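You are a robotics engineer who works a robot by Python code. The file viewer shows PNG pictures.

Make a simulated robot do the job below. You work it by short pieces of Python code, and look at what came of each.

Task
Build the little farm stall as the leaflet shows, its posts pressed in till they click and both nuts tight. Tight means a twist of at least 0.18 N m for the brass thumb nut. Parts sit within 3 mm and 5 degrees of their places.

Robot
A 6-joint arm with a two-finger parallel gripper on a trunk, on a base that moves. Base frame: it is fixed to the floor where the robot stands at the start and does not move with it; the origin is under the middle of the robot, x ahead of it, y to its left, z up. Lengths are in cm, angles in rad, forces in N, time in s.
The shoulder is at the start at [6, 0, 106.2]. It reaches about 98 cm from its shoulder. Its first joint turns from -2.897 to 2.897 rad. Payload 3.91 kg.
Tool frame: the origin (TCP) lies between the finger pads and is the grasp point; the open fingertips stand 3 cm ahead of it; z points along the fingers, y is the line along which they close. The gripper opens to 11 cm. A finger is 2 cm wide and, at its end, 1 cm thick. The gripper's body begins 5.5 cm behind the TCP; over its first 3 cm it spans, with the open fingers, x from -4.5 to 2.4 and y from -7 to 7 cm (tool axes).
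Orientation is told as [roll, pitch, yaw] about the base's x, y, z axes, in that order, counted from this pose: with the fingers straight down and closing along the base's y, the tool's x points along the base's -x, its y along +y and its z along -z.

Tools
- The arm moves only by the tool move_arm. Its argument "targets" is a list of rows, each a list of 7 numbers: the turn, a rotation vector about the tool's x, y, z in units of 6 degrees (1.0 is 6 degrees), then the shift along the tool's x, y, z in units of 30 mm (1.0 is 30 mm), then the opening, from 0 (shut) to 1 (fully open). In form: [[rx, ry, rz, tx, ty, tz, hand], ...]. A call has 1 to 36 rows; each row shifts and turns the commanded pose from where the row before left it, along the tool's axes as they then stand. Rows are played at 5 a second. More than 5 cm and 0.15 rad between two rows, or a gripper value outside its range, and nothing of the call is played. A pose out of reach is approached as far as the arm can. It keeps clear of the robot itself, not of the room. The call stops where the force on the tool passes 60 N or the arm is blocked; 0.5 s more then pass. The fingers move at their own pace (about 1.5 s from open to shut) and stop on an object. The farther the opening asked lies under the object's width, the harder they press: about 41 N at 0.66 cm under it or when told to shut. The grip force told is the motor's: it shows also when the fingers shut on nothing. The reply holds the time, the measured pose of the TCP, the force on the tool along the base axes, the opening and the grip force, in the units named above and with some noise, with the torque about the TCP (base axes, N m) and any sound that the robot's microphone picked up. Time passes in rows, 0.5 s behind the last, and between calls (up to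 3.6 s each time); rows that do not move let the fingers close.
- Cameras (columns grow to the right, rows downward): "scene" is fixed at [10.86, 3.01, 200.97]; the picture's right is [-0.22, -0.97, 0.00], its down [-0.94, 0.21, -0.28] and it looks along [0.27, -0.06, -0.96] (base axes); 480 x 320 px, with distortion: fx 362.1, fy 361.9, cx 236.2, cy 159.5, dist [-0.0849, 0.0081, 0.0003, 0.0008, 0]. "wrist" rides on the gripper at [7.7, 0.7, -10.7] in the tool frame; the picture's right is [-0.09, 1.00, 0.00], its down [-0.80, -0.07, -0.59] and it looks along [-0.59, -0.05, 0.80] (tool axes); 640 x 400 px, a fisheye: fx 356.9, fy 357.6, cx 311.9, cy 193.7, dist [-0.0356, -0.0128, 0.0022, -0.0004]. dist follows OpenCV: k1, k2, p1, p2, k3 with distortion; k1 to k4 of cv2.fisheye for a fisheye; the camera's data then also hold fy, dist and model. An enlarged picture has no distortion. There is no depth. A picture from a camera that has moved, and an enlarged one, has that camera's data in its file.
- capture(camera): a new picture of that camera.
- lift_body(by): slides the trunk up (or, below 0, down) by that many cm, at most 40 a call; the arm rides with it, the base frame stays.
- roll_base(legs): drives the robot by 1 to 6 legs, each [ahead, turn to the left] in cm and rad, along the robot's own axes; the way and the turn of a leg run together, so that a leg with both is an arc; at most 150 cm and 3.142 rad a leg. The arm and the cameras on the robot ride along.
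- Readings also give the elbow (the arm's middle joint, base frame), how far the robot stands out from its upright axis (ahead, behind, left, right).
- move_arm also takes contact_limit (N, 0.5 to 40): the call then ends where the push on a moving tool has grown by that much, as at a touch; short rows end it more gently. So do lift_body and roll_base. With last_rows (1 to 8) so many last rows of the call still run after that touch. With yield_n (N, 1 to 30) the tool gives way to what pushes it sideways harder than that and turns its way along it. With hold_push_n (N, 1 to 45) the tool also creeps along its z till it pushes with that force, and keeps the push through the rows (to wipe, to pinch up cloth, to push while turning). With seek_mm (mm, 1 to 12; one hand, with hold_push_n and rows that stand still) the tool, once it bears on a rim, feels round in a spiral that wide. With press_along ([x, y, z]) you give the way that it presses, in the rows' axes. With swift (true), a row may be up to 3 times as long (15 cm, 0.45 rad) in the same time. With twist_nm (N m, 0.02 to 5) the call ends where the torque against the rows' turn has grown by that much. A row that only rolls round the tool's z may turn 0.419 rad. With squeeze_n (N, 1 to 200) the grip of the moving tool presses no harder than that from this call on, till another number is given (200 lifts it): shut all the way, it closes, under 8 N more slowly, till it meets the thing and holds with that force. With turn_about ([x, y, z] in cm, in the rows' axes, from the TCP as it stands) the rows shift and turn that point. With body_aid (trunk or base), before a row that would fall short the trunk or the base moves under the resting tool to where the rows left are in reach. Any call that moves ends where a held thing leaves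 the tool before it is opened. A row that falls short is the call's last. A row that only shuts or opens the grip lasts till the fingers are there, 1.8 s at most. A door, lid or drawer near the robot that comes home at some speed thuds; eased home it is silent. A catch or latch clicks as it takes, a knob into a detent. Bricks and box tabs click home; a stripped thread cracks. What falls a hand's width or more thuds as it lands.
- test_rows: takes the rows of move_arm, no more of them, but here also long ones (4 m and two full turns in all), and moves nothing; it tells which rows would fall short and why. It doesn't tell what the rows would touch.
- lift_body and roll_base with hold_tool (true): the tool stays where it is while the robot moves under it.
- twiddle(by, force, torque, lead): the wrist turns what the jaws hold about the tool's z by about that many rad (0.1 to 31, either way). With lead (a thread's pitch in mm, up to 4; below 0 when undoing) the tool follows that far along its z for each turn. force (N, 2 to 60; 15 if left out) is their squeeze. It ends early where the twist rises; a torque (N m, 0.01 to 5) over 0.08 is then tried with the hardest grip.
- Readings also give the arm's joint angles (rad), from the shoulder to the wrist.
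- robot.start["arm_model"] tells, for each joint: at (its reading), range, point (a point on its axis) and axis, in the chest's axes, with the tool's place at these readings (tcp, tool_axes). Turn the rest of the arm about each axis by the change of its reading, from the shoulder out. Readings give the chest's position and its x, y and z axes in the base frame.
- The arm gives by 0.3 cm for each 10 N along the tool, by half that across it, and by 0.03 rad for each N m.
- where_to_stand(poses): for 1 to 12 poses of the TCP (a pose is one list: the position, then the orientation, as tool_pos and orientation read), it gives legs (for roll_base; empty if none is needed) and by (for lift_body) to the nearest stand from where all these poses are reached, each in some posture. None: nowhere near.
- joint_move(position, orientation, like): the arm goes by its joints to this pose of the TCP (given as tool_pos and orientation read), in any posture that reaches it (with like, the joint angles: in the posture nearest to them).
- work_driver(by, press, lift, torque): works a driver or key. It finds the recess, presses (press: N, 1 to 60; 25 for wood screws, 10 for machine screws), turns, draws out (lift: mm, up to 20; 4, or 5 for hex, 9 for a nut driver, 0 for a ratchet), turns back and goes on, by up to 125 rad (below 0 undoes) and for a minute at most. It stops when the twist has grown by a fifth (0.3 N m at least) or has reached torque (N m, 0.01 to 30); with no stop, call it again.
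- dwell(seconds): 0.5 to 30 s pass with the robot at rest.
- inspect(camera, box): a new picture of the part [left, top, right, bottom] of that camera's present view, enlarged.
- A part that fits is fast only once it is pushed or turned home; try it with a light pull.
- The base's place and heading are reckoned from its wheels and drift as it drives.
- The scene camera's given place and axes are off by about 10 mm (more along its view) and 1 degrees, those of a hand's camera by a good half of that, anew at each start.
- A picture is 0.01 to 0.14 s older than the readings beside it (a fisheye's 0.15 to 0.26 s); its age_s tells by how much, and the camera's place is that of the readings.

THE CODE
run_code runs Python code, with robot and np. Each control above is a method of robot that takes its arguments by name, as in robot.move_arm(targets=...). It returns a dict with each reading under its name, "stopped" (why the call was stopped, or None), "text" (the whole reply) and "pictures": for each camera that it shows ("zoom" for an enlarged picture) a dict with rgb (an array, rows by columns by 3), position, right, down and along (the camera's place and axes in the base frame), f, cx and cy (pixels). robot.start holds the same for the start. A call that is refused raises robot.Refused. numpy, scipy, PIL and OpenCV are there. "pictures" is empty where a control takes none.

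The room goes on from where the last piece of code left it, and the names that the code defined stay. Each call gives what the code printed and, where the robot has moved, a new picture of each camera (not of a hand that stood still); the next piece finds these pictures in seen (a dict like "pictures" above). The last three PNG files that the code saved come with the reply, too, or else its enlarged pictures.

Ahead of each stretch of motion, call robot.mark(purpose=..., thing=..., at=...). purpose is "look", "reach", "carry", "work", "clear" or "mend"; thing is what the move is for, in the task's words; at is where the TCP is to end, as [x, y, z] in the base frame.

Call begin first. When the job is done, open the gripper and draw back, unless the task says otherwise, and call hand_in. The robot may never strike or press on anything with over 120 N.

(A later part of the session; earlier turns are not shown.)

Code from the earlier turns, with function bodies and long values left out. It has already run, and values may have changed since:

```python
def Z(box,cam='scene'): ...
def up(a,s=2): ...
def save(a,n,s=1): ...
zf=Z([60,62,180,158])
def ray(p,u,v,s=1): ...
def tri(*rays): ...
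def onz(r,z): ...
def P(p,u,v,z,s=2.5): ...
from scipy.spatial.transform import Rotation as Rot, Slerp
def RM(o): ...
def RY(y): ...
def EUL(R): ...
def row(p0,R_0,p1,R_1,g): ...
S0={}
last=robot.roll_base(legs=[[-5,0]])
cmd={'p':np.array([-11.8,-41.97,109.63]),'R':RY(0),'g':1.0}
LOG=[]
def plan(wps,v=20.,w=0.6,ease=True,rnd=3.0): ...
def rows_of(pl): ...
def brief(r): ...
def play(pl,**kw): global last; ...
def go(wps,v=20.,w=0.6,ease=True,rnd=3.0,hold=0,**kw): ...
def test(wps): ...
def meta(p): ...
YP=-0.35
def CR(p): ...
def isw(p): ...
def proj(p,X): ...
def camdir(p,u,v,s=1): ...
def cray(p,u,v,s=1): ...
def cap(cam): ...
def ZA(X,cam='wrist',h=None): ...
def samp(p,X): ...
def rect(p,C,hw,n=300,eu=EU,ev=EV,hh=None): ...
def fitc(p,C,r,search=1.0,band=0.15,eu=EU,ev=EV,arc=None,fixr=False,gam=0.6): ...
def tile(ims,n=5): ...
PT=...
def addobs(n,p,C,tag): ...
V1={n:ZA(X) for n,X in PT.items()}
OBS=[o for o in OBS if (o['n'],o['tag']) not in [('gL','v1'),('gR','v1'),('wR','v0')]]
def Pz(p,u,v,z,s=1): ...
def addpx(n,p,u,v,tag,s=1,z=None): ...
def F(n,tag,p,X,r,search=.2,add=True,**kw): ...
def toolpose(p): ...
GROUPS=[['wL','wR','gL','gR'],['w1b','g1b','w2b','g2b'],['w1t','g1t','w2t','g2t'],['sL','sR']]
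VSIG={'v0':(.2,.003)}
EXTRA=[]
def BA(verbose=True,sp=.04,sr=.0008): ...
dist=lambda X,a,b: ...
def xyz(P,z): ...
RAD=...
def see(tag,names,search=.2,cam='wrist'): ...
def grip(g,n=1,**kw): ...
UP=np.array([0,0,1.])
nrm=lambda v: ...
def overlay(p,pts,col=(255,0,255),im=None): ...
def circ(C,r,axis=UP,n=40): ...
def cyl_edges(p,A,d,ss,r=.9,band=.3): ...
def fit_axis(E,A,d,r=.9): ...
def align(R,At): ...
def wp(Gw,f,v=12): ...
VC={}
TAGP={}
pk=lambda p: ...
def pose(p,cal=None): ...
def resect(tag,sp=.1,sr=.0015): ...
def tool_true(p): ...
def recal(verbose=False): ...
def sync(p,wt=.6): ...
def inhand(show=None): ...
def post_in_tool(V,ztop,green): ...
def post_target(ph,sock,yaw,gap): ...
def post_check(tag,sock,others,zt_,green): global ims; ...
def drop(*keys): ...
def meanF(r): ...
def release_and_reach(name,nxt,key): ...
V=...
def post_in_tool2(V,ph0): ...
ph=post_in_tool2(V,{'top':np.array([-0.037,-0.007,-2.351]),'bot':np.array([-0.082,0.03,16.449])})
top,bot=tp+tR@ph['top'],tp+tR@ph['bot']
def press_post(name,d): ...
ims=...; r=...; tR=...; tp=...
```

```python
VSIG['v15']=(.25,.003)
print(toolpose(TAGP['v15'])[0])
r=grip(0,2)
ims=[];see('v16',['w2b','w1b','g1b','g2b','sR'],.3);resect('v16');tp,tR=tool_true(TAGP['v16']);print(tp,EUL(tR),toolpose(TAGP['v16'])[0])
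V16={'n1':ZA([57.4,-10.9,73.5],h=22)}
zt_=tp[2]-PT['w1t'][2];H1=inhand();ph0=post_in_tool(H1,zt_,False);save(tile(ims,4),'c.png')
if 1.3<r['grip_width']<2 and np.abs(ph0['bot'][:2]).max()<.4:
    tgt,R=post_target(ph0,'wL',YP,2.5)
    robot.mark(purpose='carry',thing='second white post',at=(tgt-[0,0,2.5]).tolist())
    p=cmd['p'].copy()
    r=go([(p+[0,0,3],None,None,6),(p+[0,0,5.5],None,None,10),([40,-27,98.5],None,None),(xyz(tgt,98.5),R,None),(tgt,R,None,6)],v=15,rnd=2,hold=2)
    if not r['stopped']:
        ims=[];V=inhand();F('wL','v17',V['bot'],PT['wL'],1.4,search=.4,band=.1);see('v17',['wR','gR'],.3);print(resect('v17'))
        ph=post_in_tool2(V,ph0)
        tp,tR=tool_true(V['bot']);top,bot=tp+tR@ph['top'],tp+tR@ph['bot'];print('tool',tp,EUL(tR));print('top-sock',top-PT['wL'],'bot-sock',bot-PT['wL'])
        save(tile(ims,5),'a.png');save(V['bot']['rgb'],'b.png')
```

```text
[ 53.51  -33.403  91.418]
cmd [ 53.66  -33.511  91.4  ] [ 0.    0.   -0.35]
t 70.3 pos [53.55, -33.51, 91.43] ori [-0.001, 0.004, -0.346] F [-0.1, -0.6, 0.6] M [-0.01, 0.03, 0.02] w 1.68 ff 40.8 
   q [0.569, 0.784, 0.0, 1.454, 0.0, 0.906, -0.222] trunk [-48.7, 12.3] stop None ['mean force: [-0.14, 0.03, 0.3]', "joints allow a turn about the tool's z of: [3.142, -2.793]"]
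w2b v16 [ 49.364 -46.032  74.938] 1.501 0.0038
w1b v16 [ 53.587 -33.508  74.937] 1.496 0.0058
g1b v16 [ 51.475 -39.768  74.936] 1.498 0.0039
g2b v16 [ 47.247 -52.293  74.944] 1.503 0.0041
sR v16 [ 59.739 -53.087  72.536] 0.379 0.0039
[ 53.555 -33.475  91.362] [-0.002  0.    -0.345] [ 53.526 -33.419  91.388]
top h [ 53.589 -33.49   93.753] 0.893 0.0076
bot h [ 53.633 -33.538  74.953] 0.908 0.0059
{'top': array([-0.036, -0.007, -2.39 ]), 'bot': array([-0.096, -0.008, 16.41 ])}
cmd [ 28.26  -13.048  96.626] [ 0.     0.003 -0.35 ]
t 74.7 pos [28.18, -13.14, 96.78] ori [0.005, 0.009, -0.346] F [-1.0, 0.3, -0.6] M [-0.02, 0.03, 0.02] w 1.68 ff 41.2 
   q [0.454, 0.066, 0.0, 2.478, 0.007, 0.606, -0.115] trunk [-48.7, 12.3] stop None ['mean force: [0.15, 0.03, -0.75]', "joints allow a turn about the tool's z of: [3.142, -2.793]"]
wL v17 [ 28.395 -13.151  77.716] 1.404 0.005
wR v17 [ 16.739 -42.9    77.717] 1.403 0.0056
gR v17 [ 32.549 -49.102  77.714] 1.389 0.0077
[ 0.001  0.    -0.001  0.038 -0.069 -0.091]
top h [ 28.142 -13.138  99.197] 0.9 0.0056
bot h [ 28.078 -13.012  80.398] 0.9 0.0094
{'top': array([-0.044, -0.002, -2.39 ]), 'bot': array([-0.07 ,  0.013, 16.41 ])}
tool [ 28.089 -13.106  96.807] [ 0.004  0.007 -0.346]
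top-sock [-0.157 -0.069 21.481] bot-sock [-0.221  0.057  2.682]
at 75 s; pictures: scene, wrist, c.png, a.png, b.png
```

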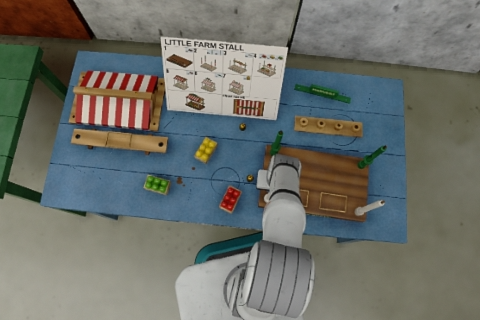

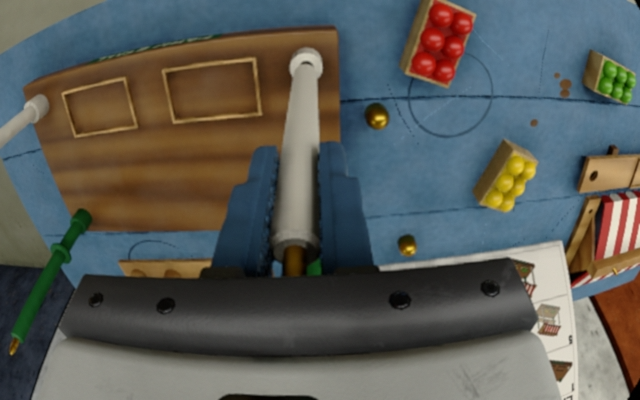

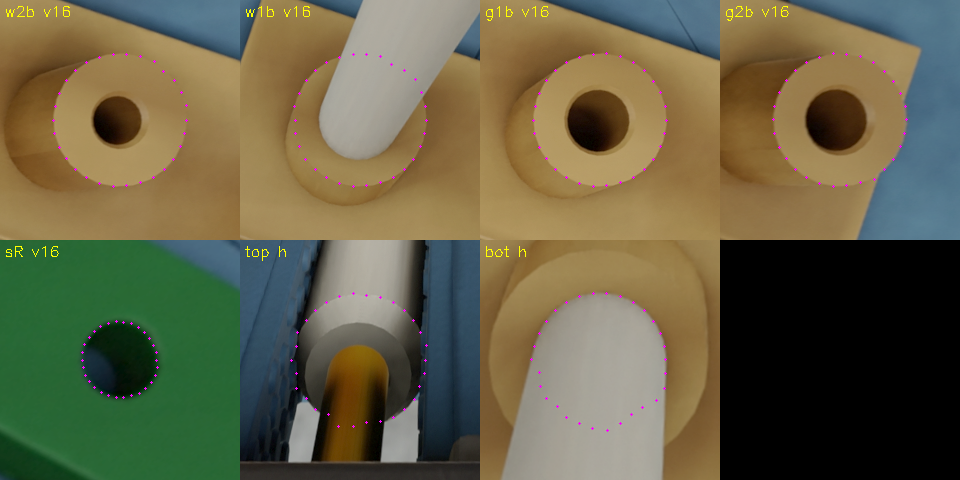

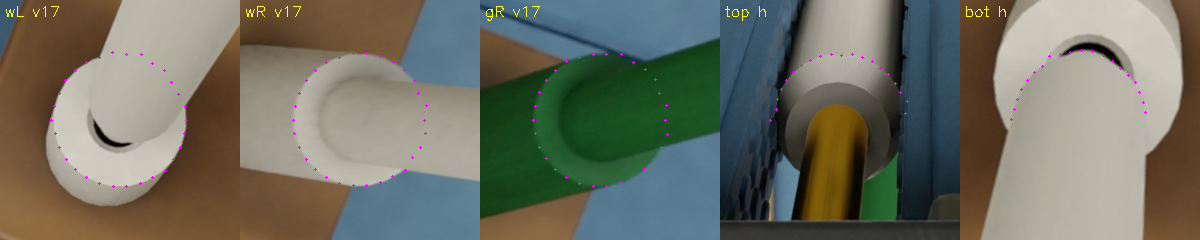

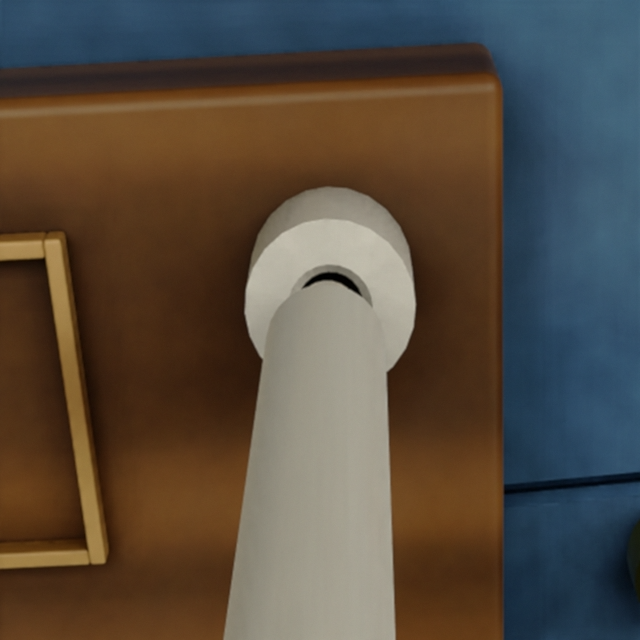

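```python
V17={'full':cap('wrist'),'frL':Z([160,50,265,130],'wrist'),'frR':Z([60,72,140,140],'wrist'),'n2':Z([350,92,402,142],'wrist'),'red':Z([398,0,480,90],'wrist'),'yel':Z([470,135,542,215],'wrist'),'grn':Z([582,46,640,106],'wrist'),'sh':Z([572,145,640,265],'wrist'),'n1':Z([385,225,430,268],'wrist'),'gRt':Z([2,318,40,358],'wrist')}
d=bot-PT['wL'];d[1]-=.03
ok=press_post('second white post',d);print(ok)
```

```text
cmd [ 28.481 -13.075  93.945] [ 0.     0.003 -0.35 ]
t 76.6 pos [28.38, -13.27, 94.24] ori [0.005, 0.009, -0.346] F [-0.4, 0.7, 3.8] M [0.0, 0.01, 0.0] w 1.68 ff 40.7 
   q [0.452, 0.138, 0.0, 2.496, 0.009, 0.517, -0.113] trunk [-48.7, 12.3] stop None ["joints allow a turn about the tool's z of: [3.142, -2.793]"]
cmd [ 28.481 -13.075  93.145] [ 0.     0.003 -0.35 ]
t 78.0 pos [28.25, -13.03, 94.19] ori [0.001, 0.004, -0.345] F [-2.5, 4.7, 25.1] M [-0.1, 0.08, -0.01] w 1.68 ff 41.2 
   q [0.45, 0.141, 0.0, 2.499, 0.003, 0.51, -0.108] trunk [-48.7, 12.3] stop None ["joints allow a turn about the tool's z of: [3.142, -2.793]", 'heard: snap']
cmd [ 28.481 -13.075  94.145] [ 0.     0.003 -0.35 ]
t 79.3 pos [28.25, -13.02, 94.19] ori [0.001, 0.004, -0.345] F [-2.3, 4.6, -2.4] M [-0.14, -0.1, -0.02] w 1.68 ff 41.1 
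   q [0.45, 0.136, 0.0, 2.503, 0.003, 0.51, -0.108] trunk [-48.7, 12.3] stop None ['mean force: [-1.12, 4.3, -2.66]', "joints allow a turn about the tool's z of: [3.142, -2.793]"]
True
at 79 s; pictures: scene, wrist, 346_zoom.png, 347_zoom.png, 348_zoom.png
```

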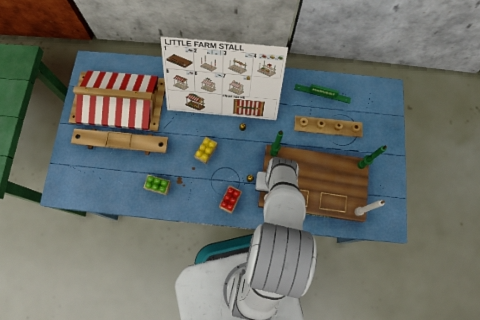

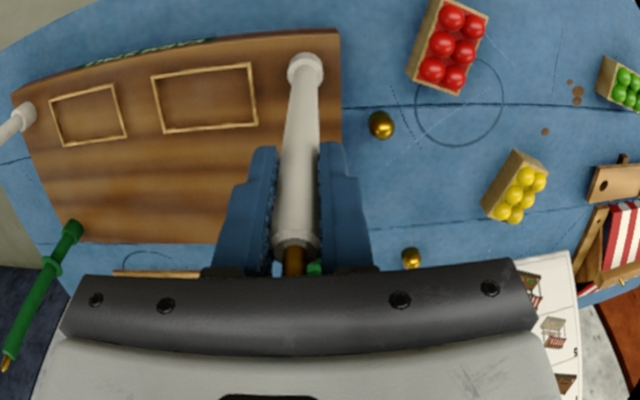

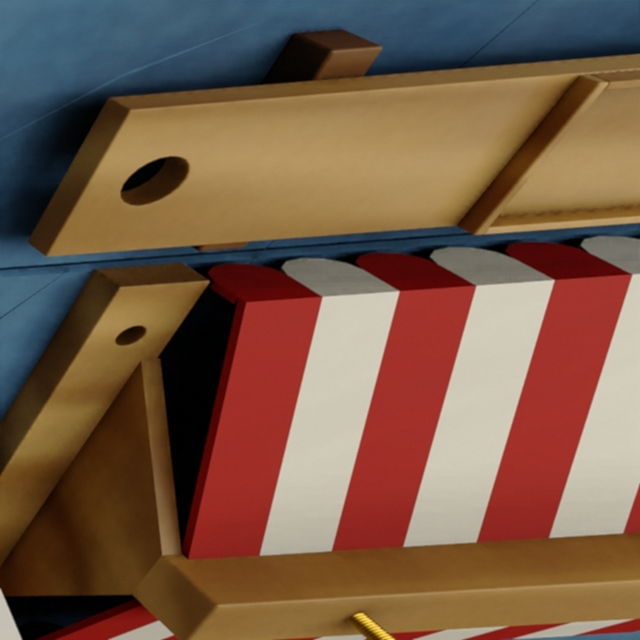

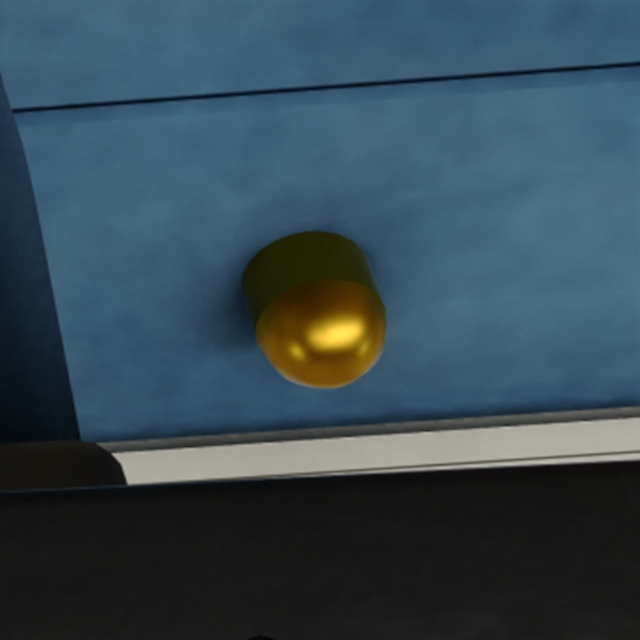

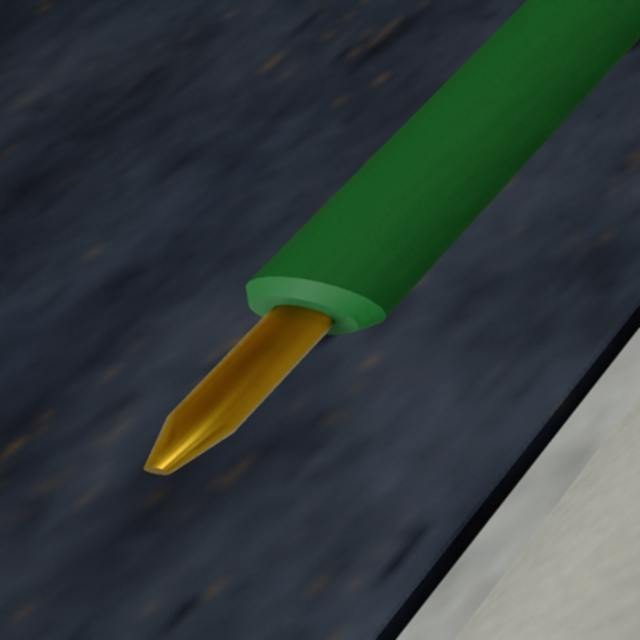

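```python
ims=[]
sh=V17['sh']
X,e=tri(cray(sh,155,181),cray(zf,949,688,2.5));print('shelf hole R',X,e)
F('hR','s',S0['shelf'],Pz(zf,949,688,X[2],2.5),1.0,band=.12);F('hR','v17',sh,Pz(sh,155,181,X[2]),1.0);F('hL','s',S0['shelf'],Pz(zf,257,620,X[2],2.5),1.0,band=.12)
F('hR','v1',V1['yel'],Pz(V1['yel'],560,337,X[2]),1.0)
X,e=tri(cray(sh,131,335),cray(zf,894,522,2.5));print('roof hole',X,e)
for n,a_ in [('rBL',(297,132)),('rBR',(951,193)),('rFR',(894,522)),('rFL',(219,457))]: F(n,'s',S0['roof'],Pz(zf,*a_,X[2],2.5),.5,band=.1)
F('rFR','v17',sh,Pz(sh,131,335,X[2]),.5);F('rFR','v1',V1['yel'],Pz(V1['yel'],510,453,X[2]),.5)
GROUPS+= [['hL','hR'],['rBL','rBR','rFR','rFL']]
EXTRA.append(lambda X,ow,Rw:np.array([dist(X,'hL','hR')-32,dist(X,'rFL','rFR')-32])/.05)
recal()
for n in ('hL','hR','rBL','rBR','rFR','rFL','gL','gR','wL','wR'): print(n,PT[n])
print(dist(PT,'hL','hR'),dist(PT,'rFL','rFR'),dist(PT,'rFR','rBR'))
HC=(PT['hL']+PT['hR'])/2;hu=nrm(PT['hL']-PT['hR']);hv=np.cross(hu,UP);print(HC,hu,hv,np.arctan2(hu[1],hu[0]))
loc=lambda X:np.array([(X-HC)@hu,(X-HC)@hv,X[2]])
for n,a_,b_ in [('near corner',(128,109),(989,753)),('far corner',(47,254),(1006,632)),('eave R',(243,302),(851,558)),('ridge top front R',(217,606),(865,313)),('ridge low front R',(171,557),(866,331)),('frame near',(605,84),(689,718)),('frame far',(478,233),(712,600))]:
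    X,e=tri(cray(sh,*a_),cray(zf,*b_,2.5));print(n,loc(X),e)
save(tile(ims),'a.png')
```

```text
shelf hole R [57.008 20.294 74.24 ] [0.005, 0.005]
hR s [57.034 20.289 74.24 ] 0.951 0.0115
hR v17 [56.988 20.272 74.24 ] 0.957 0.0098
hL s [67.261 50.614 74.24 ] 0.955 0.0107
hR v1 [57.016 20.299 74.24 ] 0.942 0.0177
roof hole [66.036 21.589 73.077] [0.014, 0.014]
rBL s [92.454 46.454 73.077] 0.456 0.0152
rBR s [82.145 16.084 73.077] 0.469 0.0098
rFR s [66.041 21.563 73.077] 0.453 0.0139
rFL s [76.301 51.882 73.077] 0.48 0.0122
rFR v17 [66.028 21.576 73.077] 0.473 0.0123
rFR v1 [66.064 21.618 73.077] 0.462 0.0153
cost 22.393658094352563 n 443
w [  1.916   6.547 -10.631] [ 0.431 -0.427 -0.273] +- [1.248 0.924 1.293] [0.024 0.063 0.095]
s [-6.787  2.4    0.246] [ 0.438  0.099 -0.215] +- [1.342 0.837 1.311] [0.109 0.187 0.113]
fing [0.978 0.055 2.907]
worst [('lc', 's', 0.042), ('lc', 'v5', 0.039), ('lc', 'v4', 0.039), ('g1b', 'v1', 0.012), ('gL', 's', 0.011)]
hL [67.262 50.603 74.235]
hR [57.028 20.286 74.235]
rBL [92.418 46.42  73.116]
rBR [82.109 16.068 73.116]
rFR [66.017 21.548 73.116]
rFL [76.278 51.852 73.116]
gL [ 44.135 -19.256  77.713]
gR [ 32.482 -49.061  77.71 ]
wL [ 28.301 -13.069  77.713]
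wR [ 16.653 -42.87   77.714]
31.997902734021785 31.9934308199286 16.99982670763989
[62.145 35.445 74.235] [ 0.32   0.947 -0.   ] [ 0.947 -0.32   0.   ] 1.2452314056429876
near corner [-18.263  -2.916  74.209] [0.04, 0.04]
far corner [-18.157   2.897  74.199] [0.032, 0.032]
eave R [-10.607   5.539  74.62 ] [0.098, 0.098]
ridge top front R [-10.979  15.386  80.163] [0.027, 0.027]
ridge low front R [-10.442  15.607  77.715] [0.049, 0.049]
frame near [-4.747 -2.894 75.019] [0.067, 0.067]
frame far [-4.761  2.801 74.973] [0.057, 0.057]
at 79 s; pictures: a.png
```

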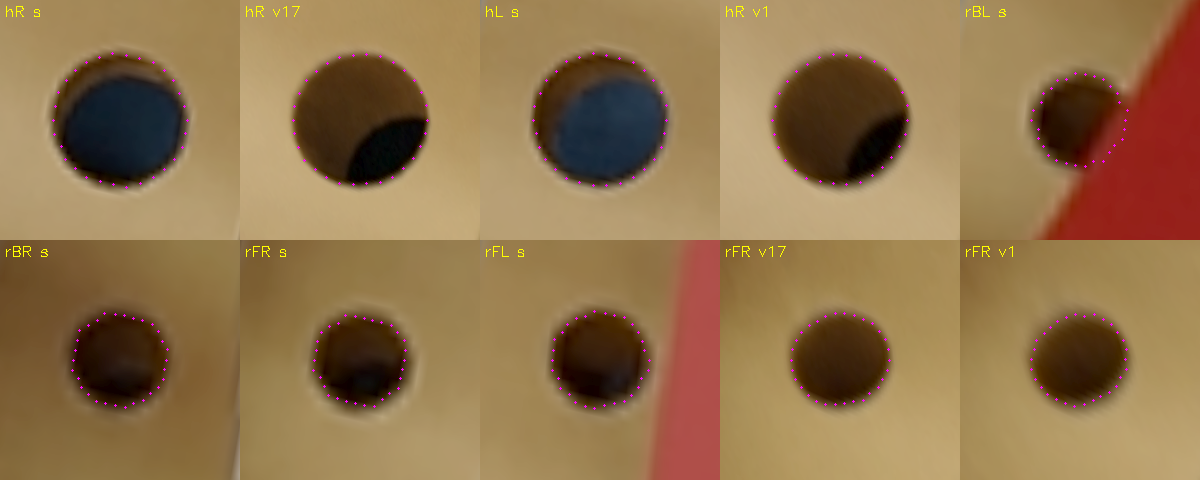

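```python
p=cmd['p'].copy();YS=np.arctan2(hu[1],hu[0]);TS=xyz(HC,75.7)
wps=[(xyz(p+[-.15,0,0],103),None,.36,14),([40,5,101],RY(.25),.5),(xyz(TS,90),RY(YS),.64),(xyz(TS,86),RY(YS),.64,10)]
if test(wps+[(TS,None)]):
    robot.mark(purpose='clear',thing='second white post',at=xyz(p,103).tolist())
    r=play([(p+[-.1,0,-.1],cmd['R'],.36)]*2)
    robot.mark(purpose='reach',thing='shelf',at=TS.tolist())
    r=go(wps,v=22,w=.7,rnd=3,hold=2)
    V18={'full':cap('wrist'),'fr':Z([225,20,385,180],'wrist')};print(toolpose(V18['full'])[0],EUL(toolpose(V18['full'])[1]))
    S1={n:ZA(xyz(PT[n],90),'scene',36) for n in ('gL','gR','wL','wR')}
    save(V18['fr']['rgb'],'b.png',1.5);save(tile([S1[n]['rgb'] for n in S1],2),'a.png',1.5)
```

```text
every row is in reach
cmd [ 28.381 -13.075  94.045] [ 0.     0.003 -0.35 ]
t 80.2 pos [28.3, -13.07, 94.14] ori [0.001, 0.004, -0.345] F [-0.2, 0.8, 0.3] M [0.0, -0.01, 0.01] w 4.01 ff 0.1 
   q [0.452, 0.136, 0.0, 2.501, 0.002, 0.508, -0.11] trunk [-48.7, 12.3] stop None ["joints allow a turn about the tool's z of: [3.142, -2.793]"]
cmd [62.145 35.445 86.   ] [0.    0.    1.245]
t 85.1 pos [61.84, 35.42, 86.13] ori [0.008, -0.004, 1.248] F [-0.2, 0.0, -0.1] M [0.02, 0.02, -0.01] w 6.88 ff 0.0 
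   q [-0.525, 1.061, 0.0, 1.049, 0.007, 1.033, -0.728] trunk [-48.7, 12.3] stop None ['mean force: [-0.15, 0.34, -0.11]', "joints allow a turn about the tool's z of: [3.665, -2.269]"]
[61.831 35.496 86.07 ] [ 0.005 -0.006  1.249]
at 85 s; pictures: scene, wrist, b.png, a.png
```

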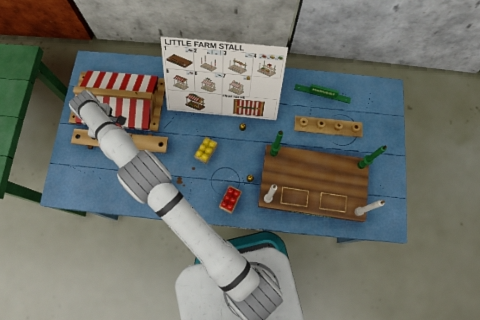

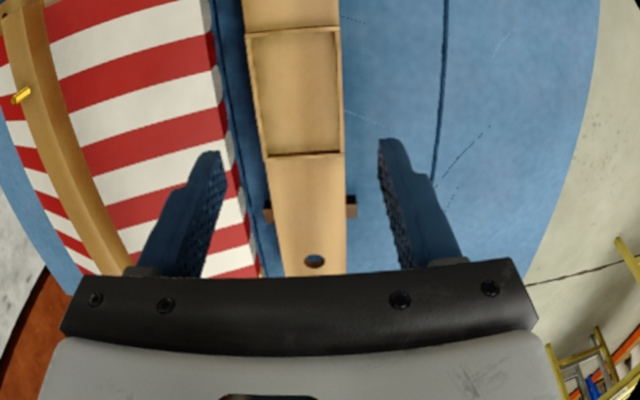

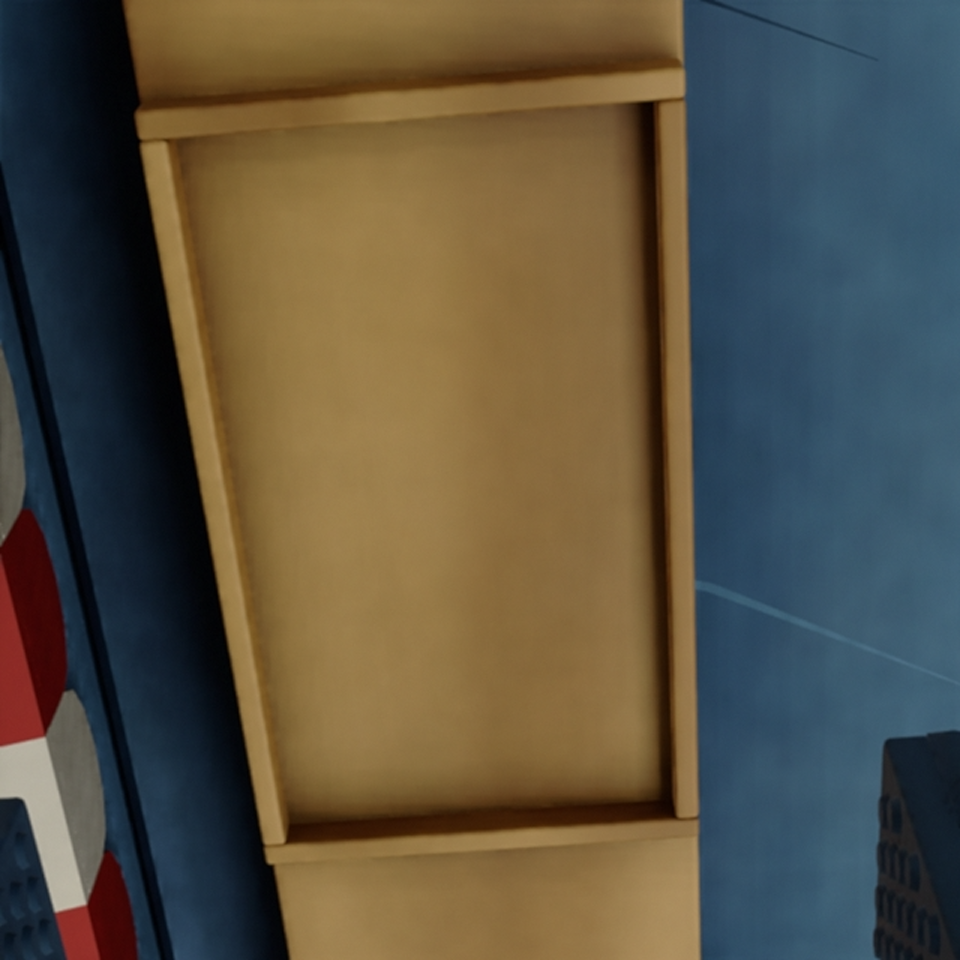

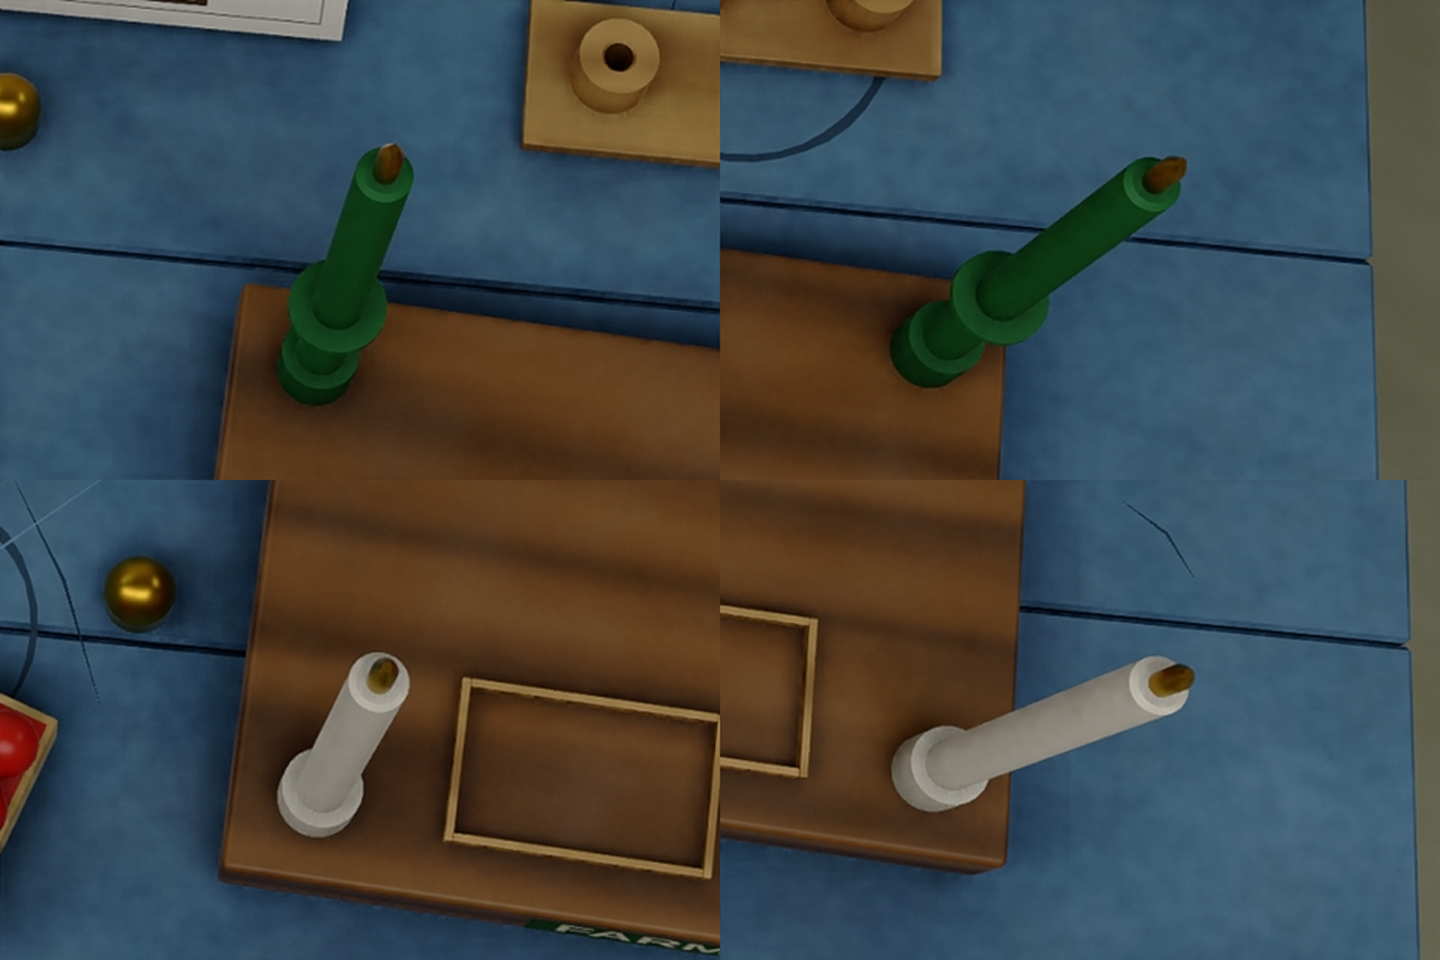

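```python
ims=[]
for n in S1:
    F(n+'t','s',S1[n],PT[n]+[0,0,18.81],.9,band=.1);print('   ',PT[n+'t']-PT[n]);RAD[n+'t']=.9
    F(n,'s2',S1[n],PT[n],1.4,band=.1,search=.1,add=False)
GROUPS.append(['gLt','gRt','wLt','wRt'])
EXTRA.append(lambda X,ow,Rw:((X['gLt'][2]-X['gL'][2])-(X['g1t'][2]-X['g1b'][2]))/.01)
RAD.update(hL=.95,hR=.95,rFR=.47,rFL=.47,rBR=.47,rBL=.47)
see('v18',['hL'],.4)
V18['stud']=Z([2,75,42,115],'wrist');V18['ridge']=Z([0,0,160,280],'wrist')
sst=Z([120,72,180,112]);sfr=S0['shelf']
save(tile(ims),'a.png');save(np.hstack([V18['stud']['rgb'],up(sst['rgb'],2)]),'b.png');save(sfr['rgb'][100:220,160:320],'c.png',8)
Es=np.array([Rot.from_matrix(RM(l[2]['orientation'])@l[1].T).as_rotvec() for l in LOG]);print(np.round(Es*1000,1))
```

```text
gLt s [ 44.091 -19.271  96.523] 0.895 0.0053
    [-0.043 -0.015 18.81 ]
gL s2 [ 44.121 -19.275  77.713] 1.391 0.008
gRt s [ 32.437 -49.054  96.52 ] 0.894 0.005
    [-0.045  0.007 18.81 ]
gR s2 [ 32.473 -49.062  77.71 ] 1.401 0.0093
wLt s [ 28.257 -13.089  96.523] 0.905 0.004
    [-0.044 -0.02  18.81 ]
wL s2 [ 28.298 -13.099  77.713] 1.414 0.0099
wRt s [ 16.613 -42.883  96.524] 0.904 0.0055
    [-0.04  -0.013 18.81 ]
wR s2 [ 16.643 -42.891  77.714] 1.409 0.007
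hL v18 [67.313 50.733 74.235] 0.981 0.0057
[[-1.5  1.6  1. ]
 [-2.2 -0.3  1. ]
 [-1.5  1.6  1. ]
 [-1.5  1.6  1. ]
 [-7.9  1.8 -0. ]
 [-6.2  0.4  6.2]
 [ 5.  -2.1 -2.1]
 [ 5.  -2.1 -2.1]
 [ 8.8 -1.6 -6.9]
 [ 8.8 -1.6 -4.9]
 [13.7 -9.4 -2.6]
 [12.1 -8.1 -5.8]
 [ 5.2  4.4  0. ]
 [ 4.6 -4.9 -6. ]
 [ 5.6 -2.   3. ]
 [ 6.2  8.4  4. ]
 [ 6.2  8.4  4. ]
 [ 4.4  3.   4. ]
 [ 4.4  3.   4. ]
 [ 2.8  1.5  4. ]
 [ 2.8  1.5  4. ]
 [ 2.8  1.5  4. ]
 [ 2.8  1.5  4. ]
 [ 2.   2.5  4. ]
 [ 1.3  0.6  4. ]
 [ 6.6  3.6  4. ]
 [ 2.1  3.1  4. ]
 [ 4.   2.4  4. ]
 [ 2.1  3.1  4. ]
 [ 4.   2.4  4. ]
 [ 2.1  3.1  4. ]
 [ 0.4  4.1  4. ]
 [ 0.4  4.1  4. ]
 [ 6.6  3.8  4. ]
 [ 6.6  3.8  4. ]
 [ 1.2  0.4  5. ]
 [ 1.2  0.4  5. ]
 [ 1.2  0.4  5. ]
 [ 6.3  6.3  2.8]]
at 85 s; pictures: a.png, b.png, c.png
```

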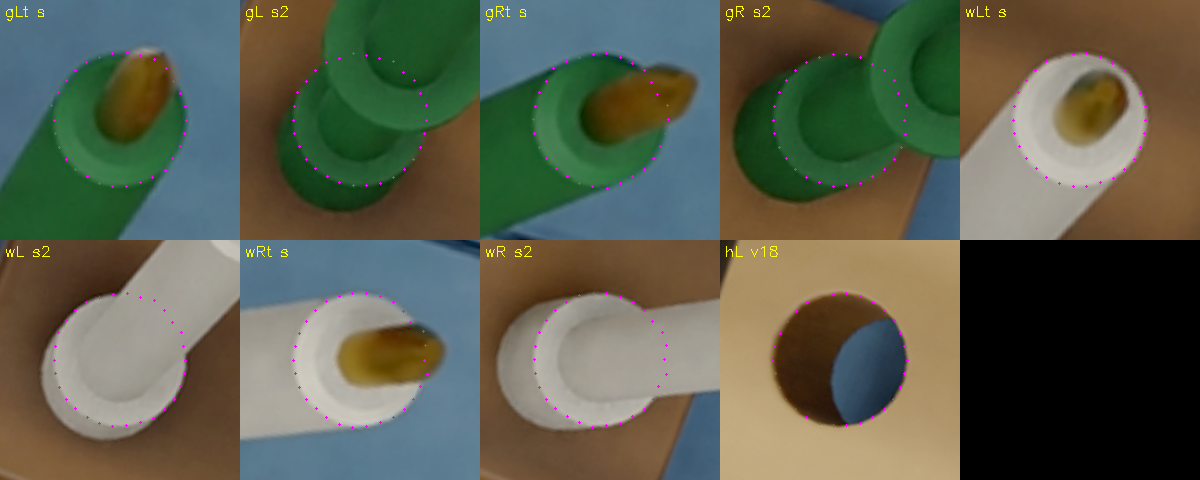

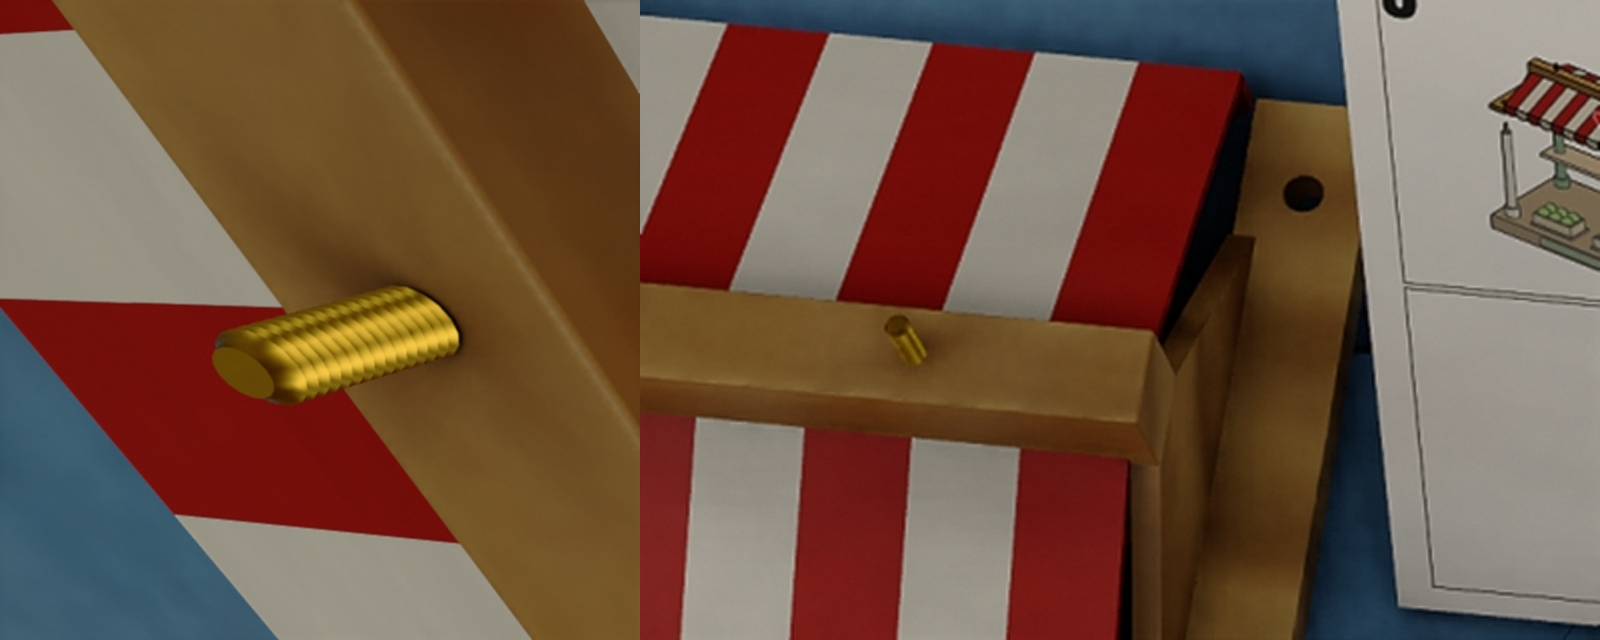

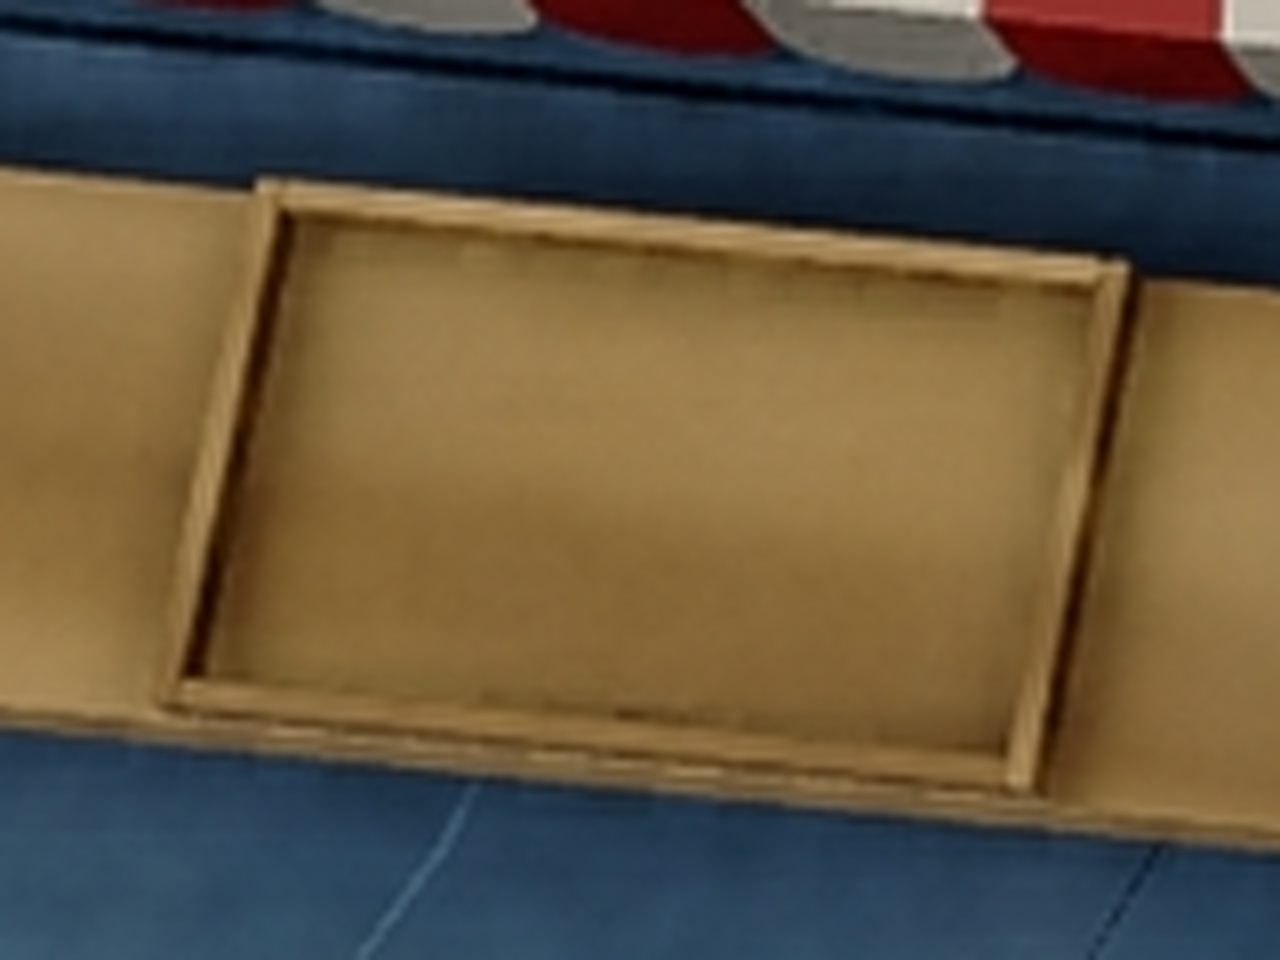

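```python
for n,a_,b_ in [('fBR',(136,110),(1130,261)),('fFR',(686,70),(1033,792)),('fFL',(699,836),(160,708)),('fBL',(265,864),(258,178))]:
    addpx(n,V18['fr'],*a_,'v18',1.5,z=74.9);addpx(n,sfr,b_[0]+160*8,b_[1]+100*8,'s',8)
addpx('st0',V18['stud'],242,372,'v18',z=81.5);addpx('st0',sst,257,325,'s',2)
GROUPS.append(['fBR','fFR','fFL','fBL'])
EXTRA.append(lambda X,ow,Rw:np.concatenate([(X[n+'t']-X[n])[:2]/.03 for n in ('gL','gR','wL','wR')]))
recal()
HC=(PT['hL']+PT['hR'])/2;hu=nrm(PT['hL']-PT['hR']);hv=np.cross(hu,UP);YS=np.arctan2(hu[1],hu[0]);print(HC,YS)
for n in ['fBR','fFR','fFL','fBL','st0']: print(n,loc(PT[n]))
tp,tR=tool_true(V18['full']);print(tp,EUL(tR))
cmd['R']=Rot.from_rotvec([.0035,.003,.004]).as_matrix()@cmd['R'];cmd['p']=.6*tp+.4*np.array(last['tool_pos'])
TS=xyz(HC,75.7)
r=go([(xyz(TS,80),RY(YS),.64,10),(TS,None,.64,6)],hold=2)
```

```text
cost 26.96245446119656 n 511
w [  2.89    6.097 -10.459] [ 0.439 -0.417 -0.3  ] +- [0.92  0.838 1.012] [0.022 0.058 0.086]
s [-8.171  2.815  0.669] [ 0.363 -0.07  -0.258] +- [0.785 0.651 0.97 ] [0.088 0.11  0.102]
fing [0.99  0.059 2.903]
worst [('fFL', 'v18', 0.051), ('fFL', 's', 0.05), ('lc', 's', 0.04), ('lc', 'v4', 0.036), ('lc', 'v5', 0.033)]
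[62.147 35.463 74.243] 1.244875441337576
fBR [-4.694  2.891 74.844]
fFR [-4.686 -2.96  74.842]
fFL [ 4.573 -2.953 74.843]
fBL [ 4.64   2.922 74.843]
st0 [-5.563 16.481 81.858]
[61.793 35.435 86.046] [ 0.005 -0.005  1.249]
cmd [62.147 35.463 75.7  ] [0.    0.    1.245]
t 87.6 pos [62.34, 35.44, 75.84] ori [-0.001, -0.005, 1.238] F [-0.6, 0.1, -0.8] M [0.01, 0.01, -0.02] w 6.88 ff 0.2 
   q [-0.525, 1.234, 0.0, 0.991, 0.0, 0.915, -0.716] trunk [-48.7, 12.3] stop None ['mean force: [0.0, -0.03, 0.31]', "joints allow a turn about the tool's z of: [3.665, -2.269]"]
at 88 s; pictures: scene, wrist
```

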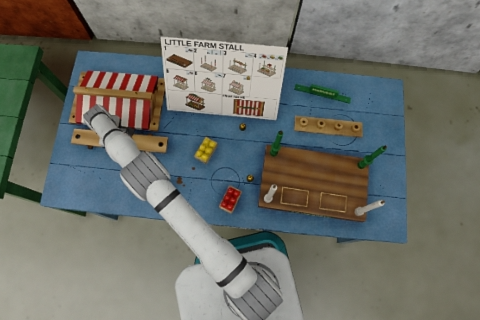

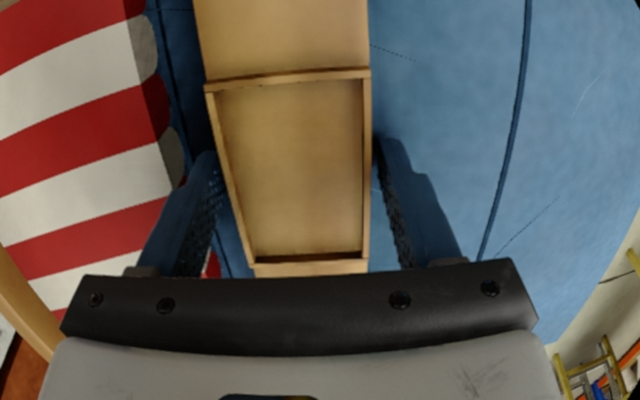

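```python
r=grip(0.40,2)
V19={'full':cap('wrist'),'a':Z([195,55,380,150],'wrist'),'b':Z([240,200,380,290],'wrist')}
ims=[]
hs={n:F(n,'s3',ZA(PT[n],'scene',36),PT[n],.96,search=.6,add=False,band=.1) for n in ('hL','hR')}
tp,tR=toolpose(V19['full']);print(tp,EUL(tR))
save(tile([V19['a']['rgb'],V19['b']['rgb']],2),'a.png');save(tile(ims,2),'b.png')
```

```text
cmd [62.147 35.463 75.7  ] [0.    0.    1.245]
t 88.6 pos [62.36, 35.44, 75.8] ori [-0.001, -0.003, 1.238] F [0.0, -0.2, 0.4] M [0.02, 0.0, 0.05] w 5.81 ff 41.2 
   q [-0.524, 1.236, 0.0, 0.99, 0.002, 0.915, -0.716] trunk [-48.7, 12.3] stop None ['mean force: [0.13, -0.17, 0.26]', "joints allow a turn about the tool's z of: [3.665, -2.269]"]
hL s3 [67.322 50.583 74.243] 0.969 0.0091
hR s3 [57.046 20.297 74.244] 0.965 0.008
[62.116 35.532 75.796] [-0.002 -0.003  1.24 ]
at 89 s; pictures: scene, wrist, a.png, b.png
```

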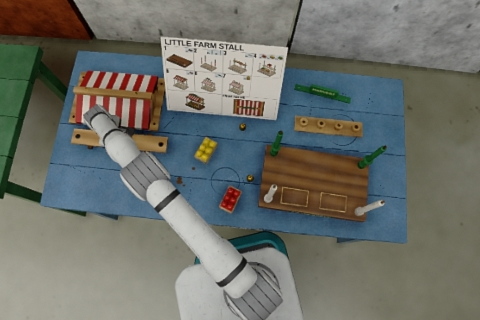

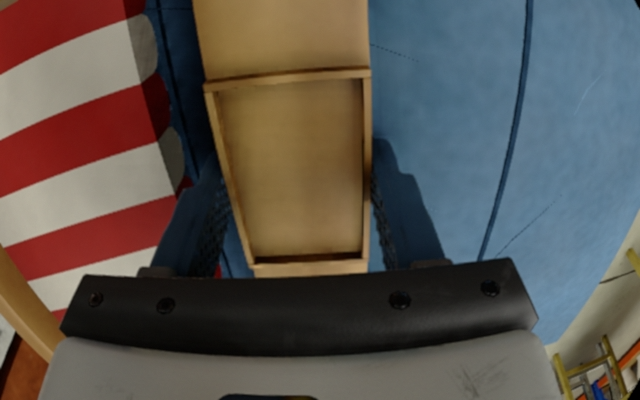

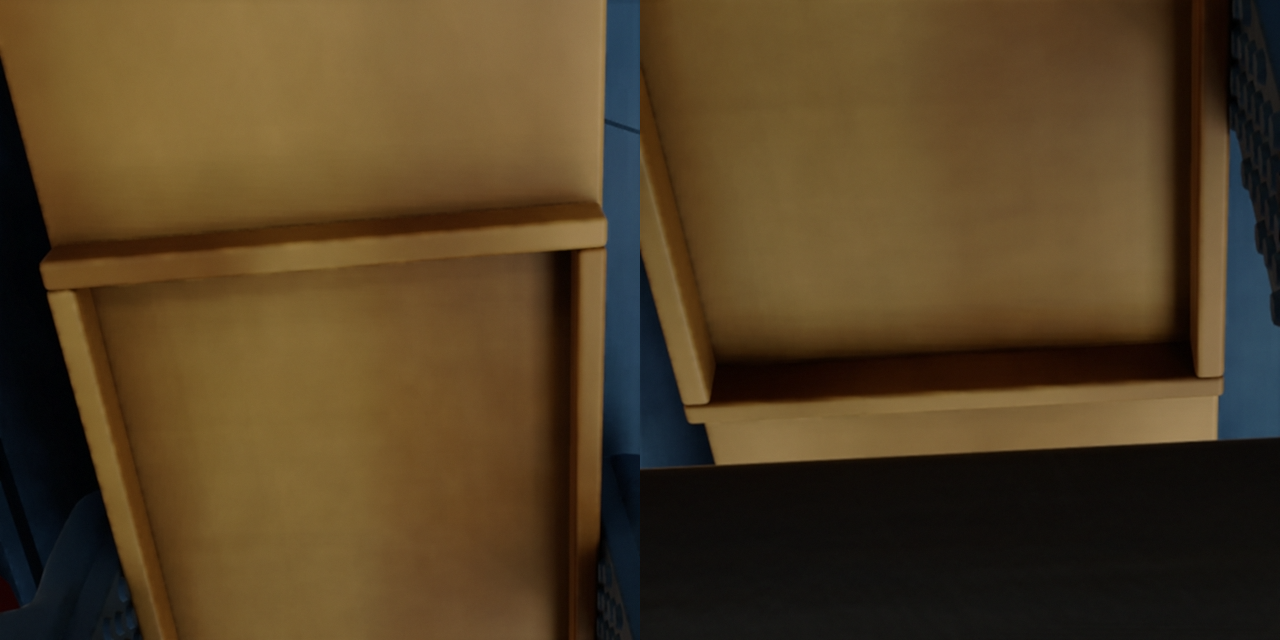

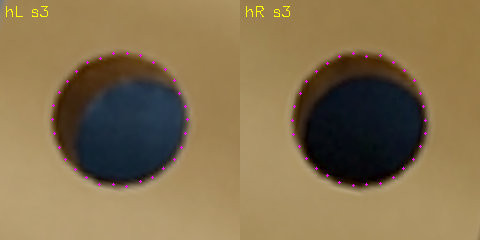

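```python
def fitpose_from(tag,items):
    for n,p,u,v in items: addpx(n,p,u,v,tag)
    resect(tag);OBS[:]=[o for o in OBS if o['tag']!=tag]
    return tool_true(items[0][1])
tp,tR=fitpose_from('v19',[('fBR',V19['a'],41,263),('fFR',V19['a'],606,219),('fFL',V19['b'],584,394),('fBL',V19['b'],49,423)])
print(tp,EUL(tR))
hT={n:tR.T@(PT[n]-tp) for n in hs};print(hT)
def frame_from(a,b):
    u=nrm(a-b);v=nrm(np.cross(u,UP));return np.array([u,v,np.cross(u,v)]).T
SU=nrm(PT['gL']+PT['wL']-PT['gR']-PT['wR']);SV=np.cross(SU,UP);YB=np.arctan2(SU[1],SU[0]);print(YB)
GC=(PT['gLt']+PT['gRt'])/2
Rg=Rot.from_euler('z',YB-YS).as_matrix()@tR;cT=(hT['hL']+hT['hR'])/2
tgt=xyz(GC,100.3)-Rg@cT
p=cmd['p'].copy()
wps=[(p+[-.3,0,5],None,None,8),([52,8,104],Rg,None),(xyz(tgt,104.5),Rg,None),(tgt,Rg,None,6)]
if test(wps+[(xyz(tgt,85),None)]):
    robot.mark(purpose='carry',thing='shelf',at=xyz(tgt,85.6).tolist())
    r=go(wps,v=18,rnd=4,hold=2)
    V20={'full':cap('wrist'),'a':Z([195,55,380,150],'wrist'),'b':Z([240,200,380,290],'wrist')}
    tp,tR=toolpose(V20['full']);print(tp,EUL(tR))
    S2={n:ZA(tp+tR@hT[n],'scene',36) for n in hT}
    save(tile([V20['a']['rgb'],V20['b']['rgb']],2),'a.png');save(tile([S2[n]['rgb'] for n in S2],2),'b.png',1.6)
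```

```text
[62.14  35.511 75.77 ] [-0.003 -0.002  1.24 ]
{'hL': array([-15.95 ,   0.058,   1.559]), 'hR': array([16.043, -0.095,  1.494])}
1.197765345372644
every row is in reach
cmd [ 38.262 -34.093 101.826] [-0.003 -0.002  1.193]
t 95.3 pos [38.06, -34.1, 102.0] ori [-0.004, -0.001, 1.187] F [-0.1, 0.0, -0.8] M [-0.01, -0.03, 0.01] w 5.81 ff 40.7 
   q [0.742, 0.386, 0.0, 1.833, 0.0, 0.92, -1.93] trunk [-48.7, 12.3] stop None ['mean force: [0.03, -0.39, -0.97]', "joints allow a turn about the tool's z of: [4.887, -1.047]"]
[ 38.219 -33.815 102.118] [-0.002 -0.001  1.187]
at 95 s; pictures: scene, wrist, a.png, b.png
```

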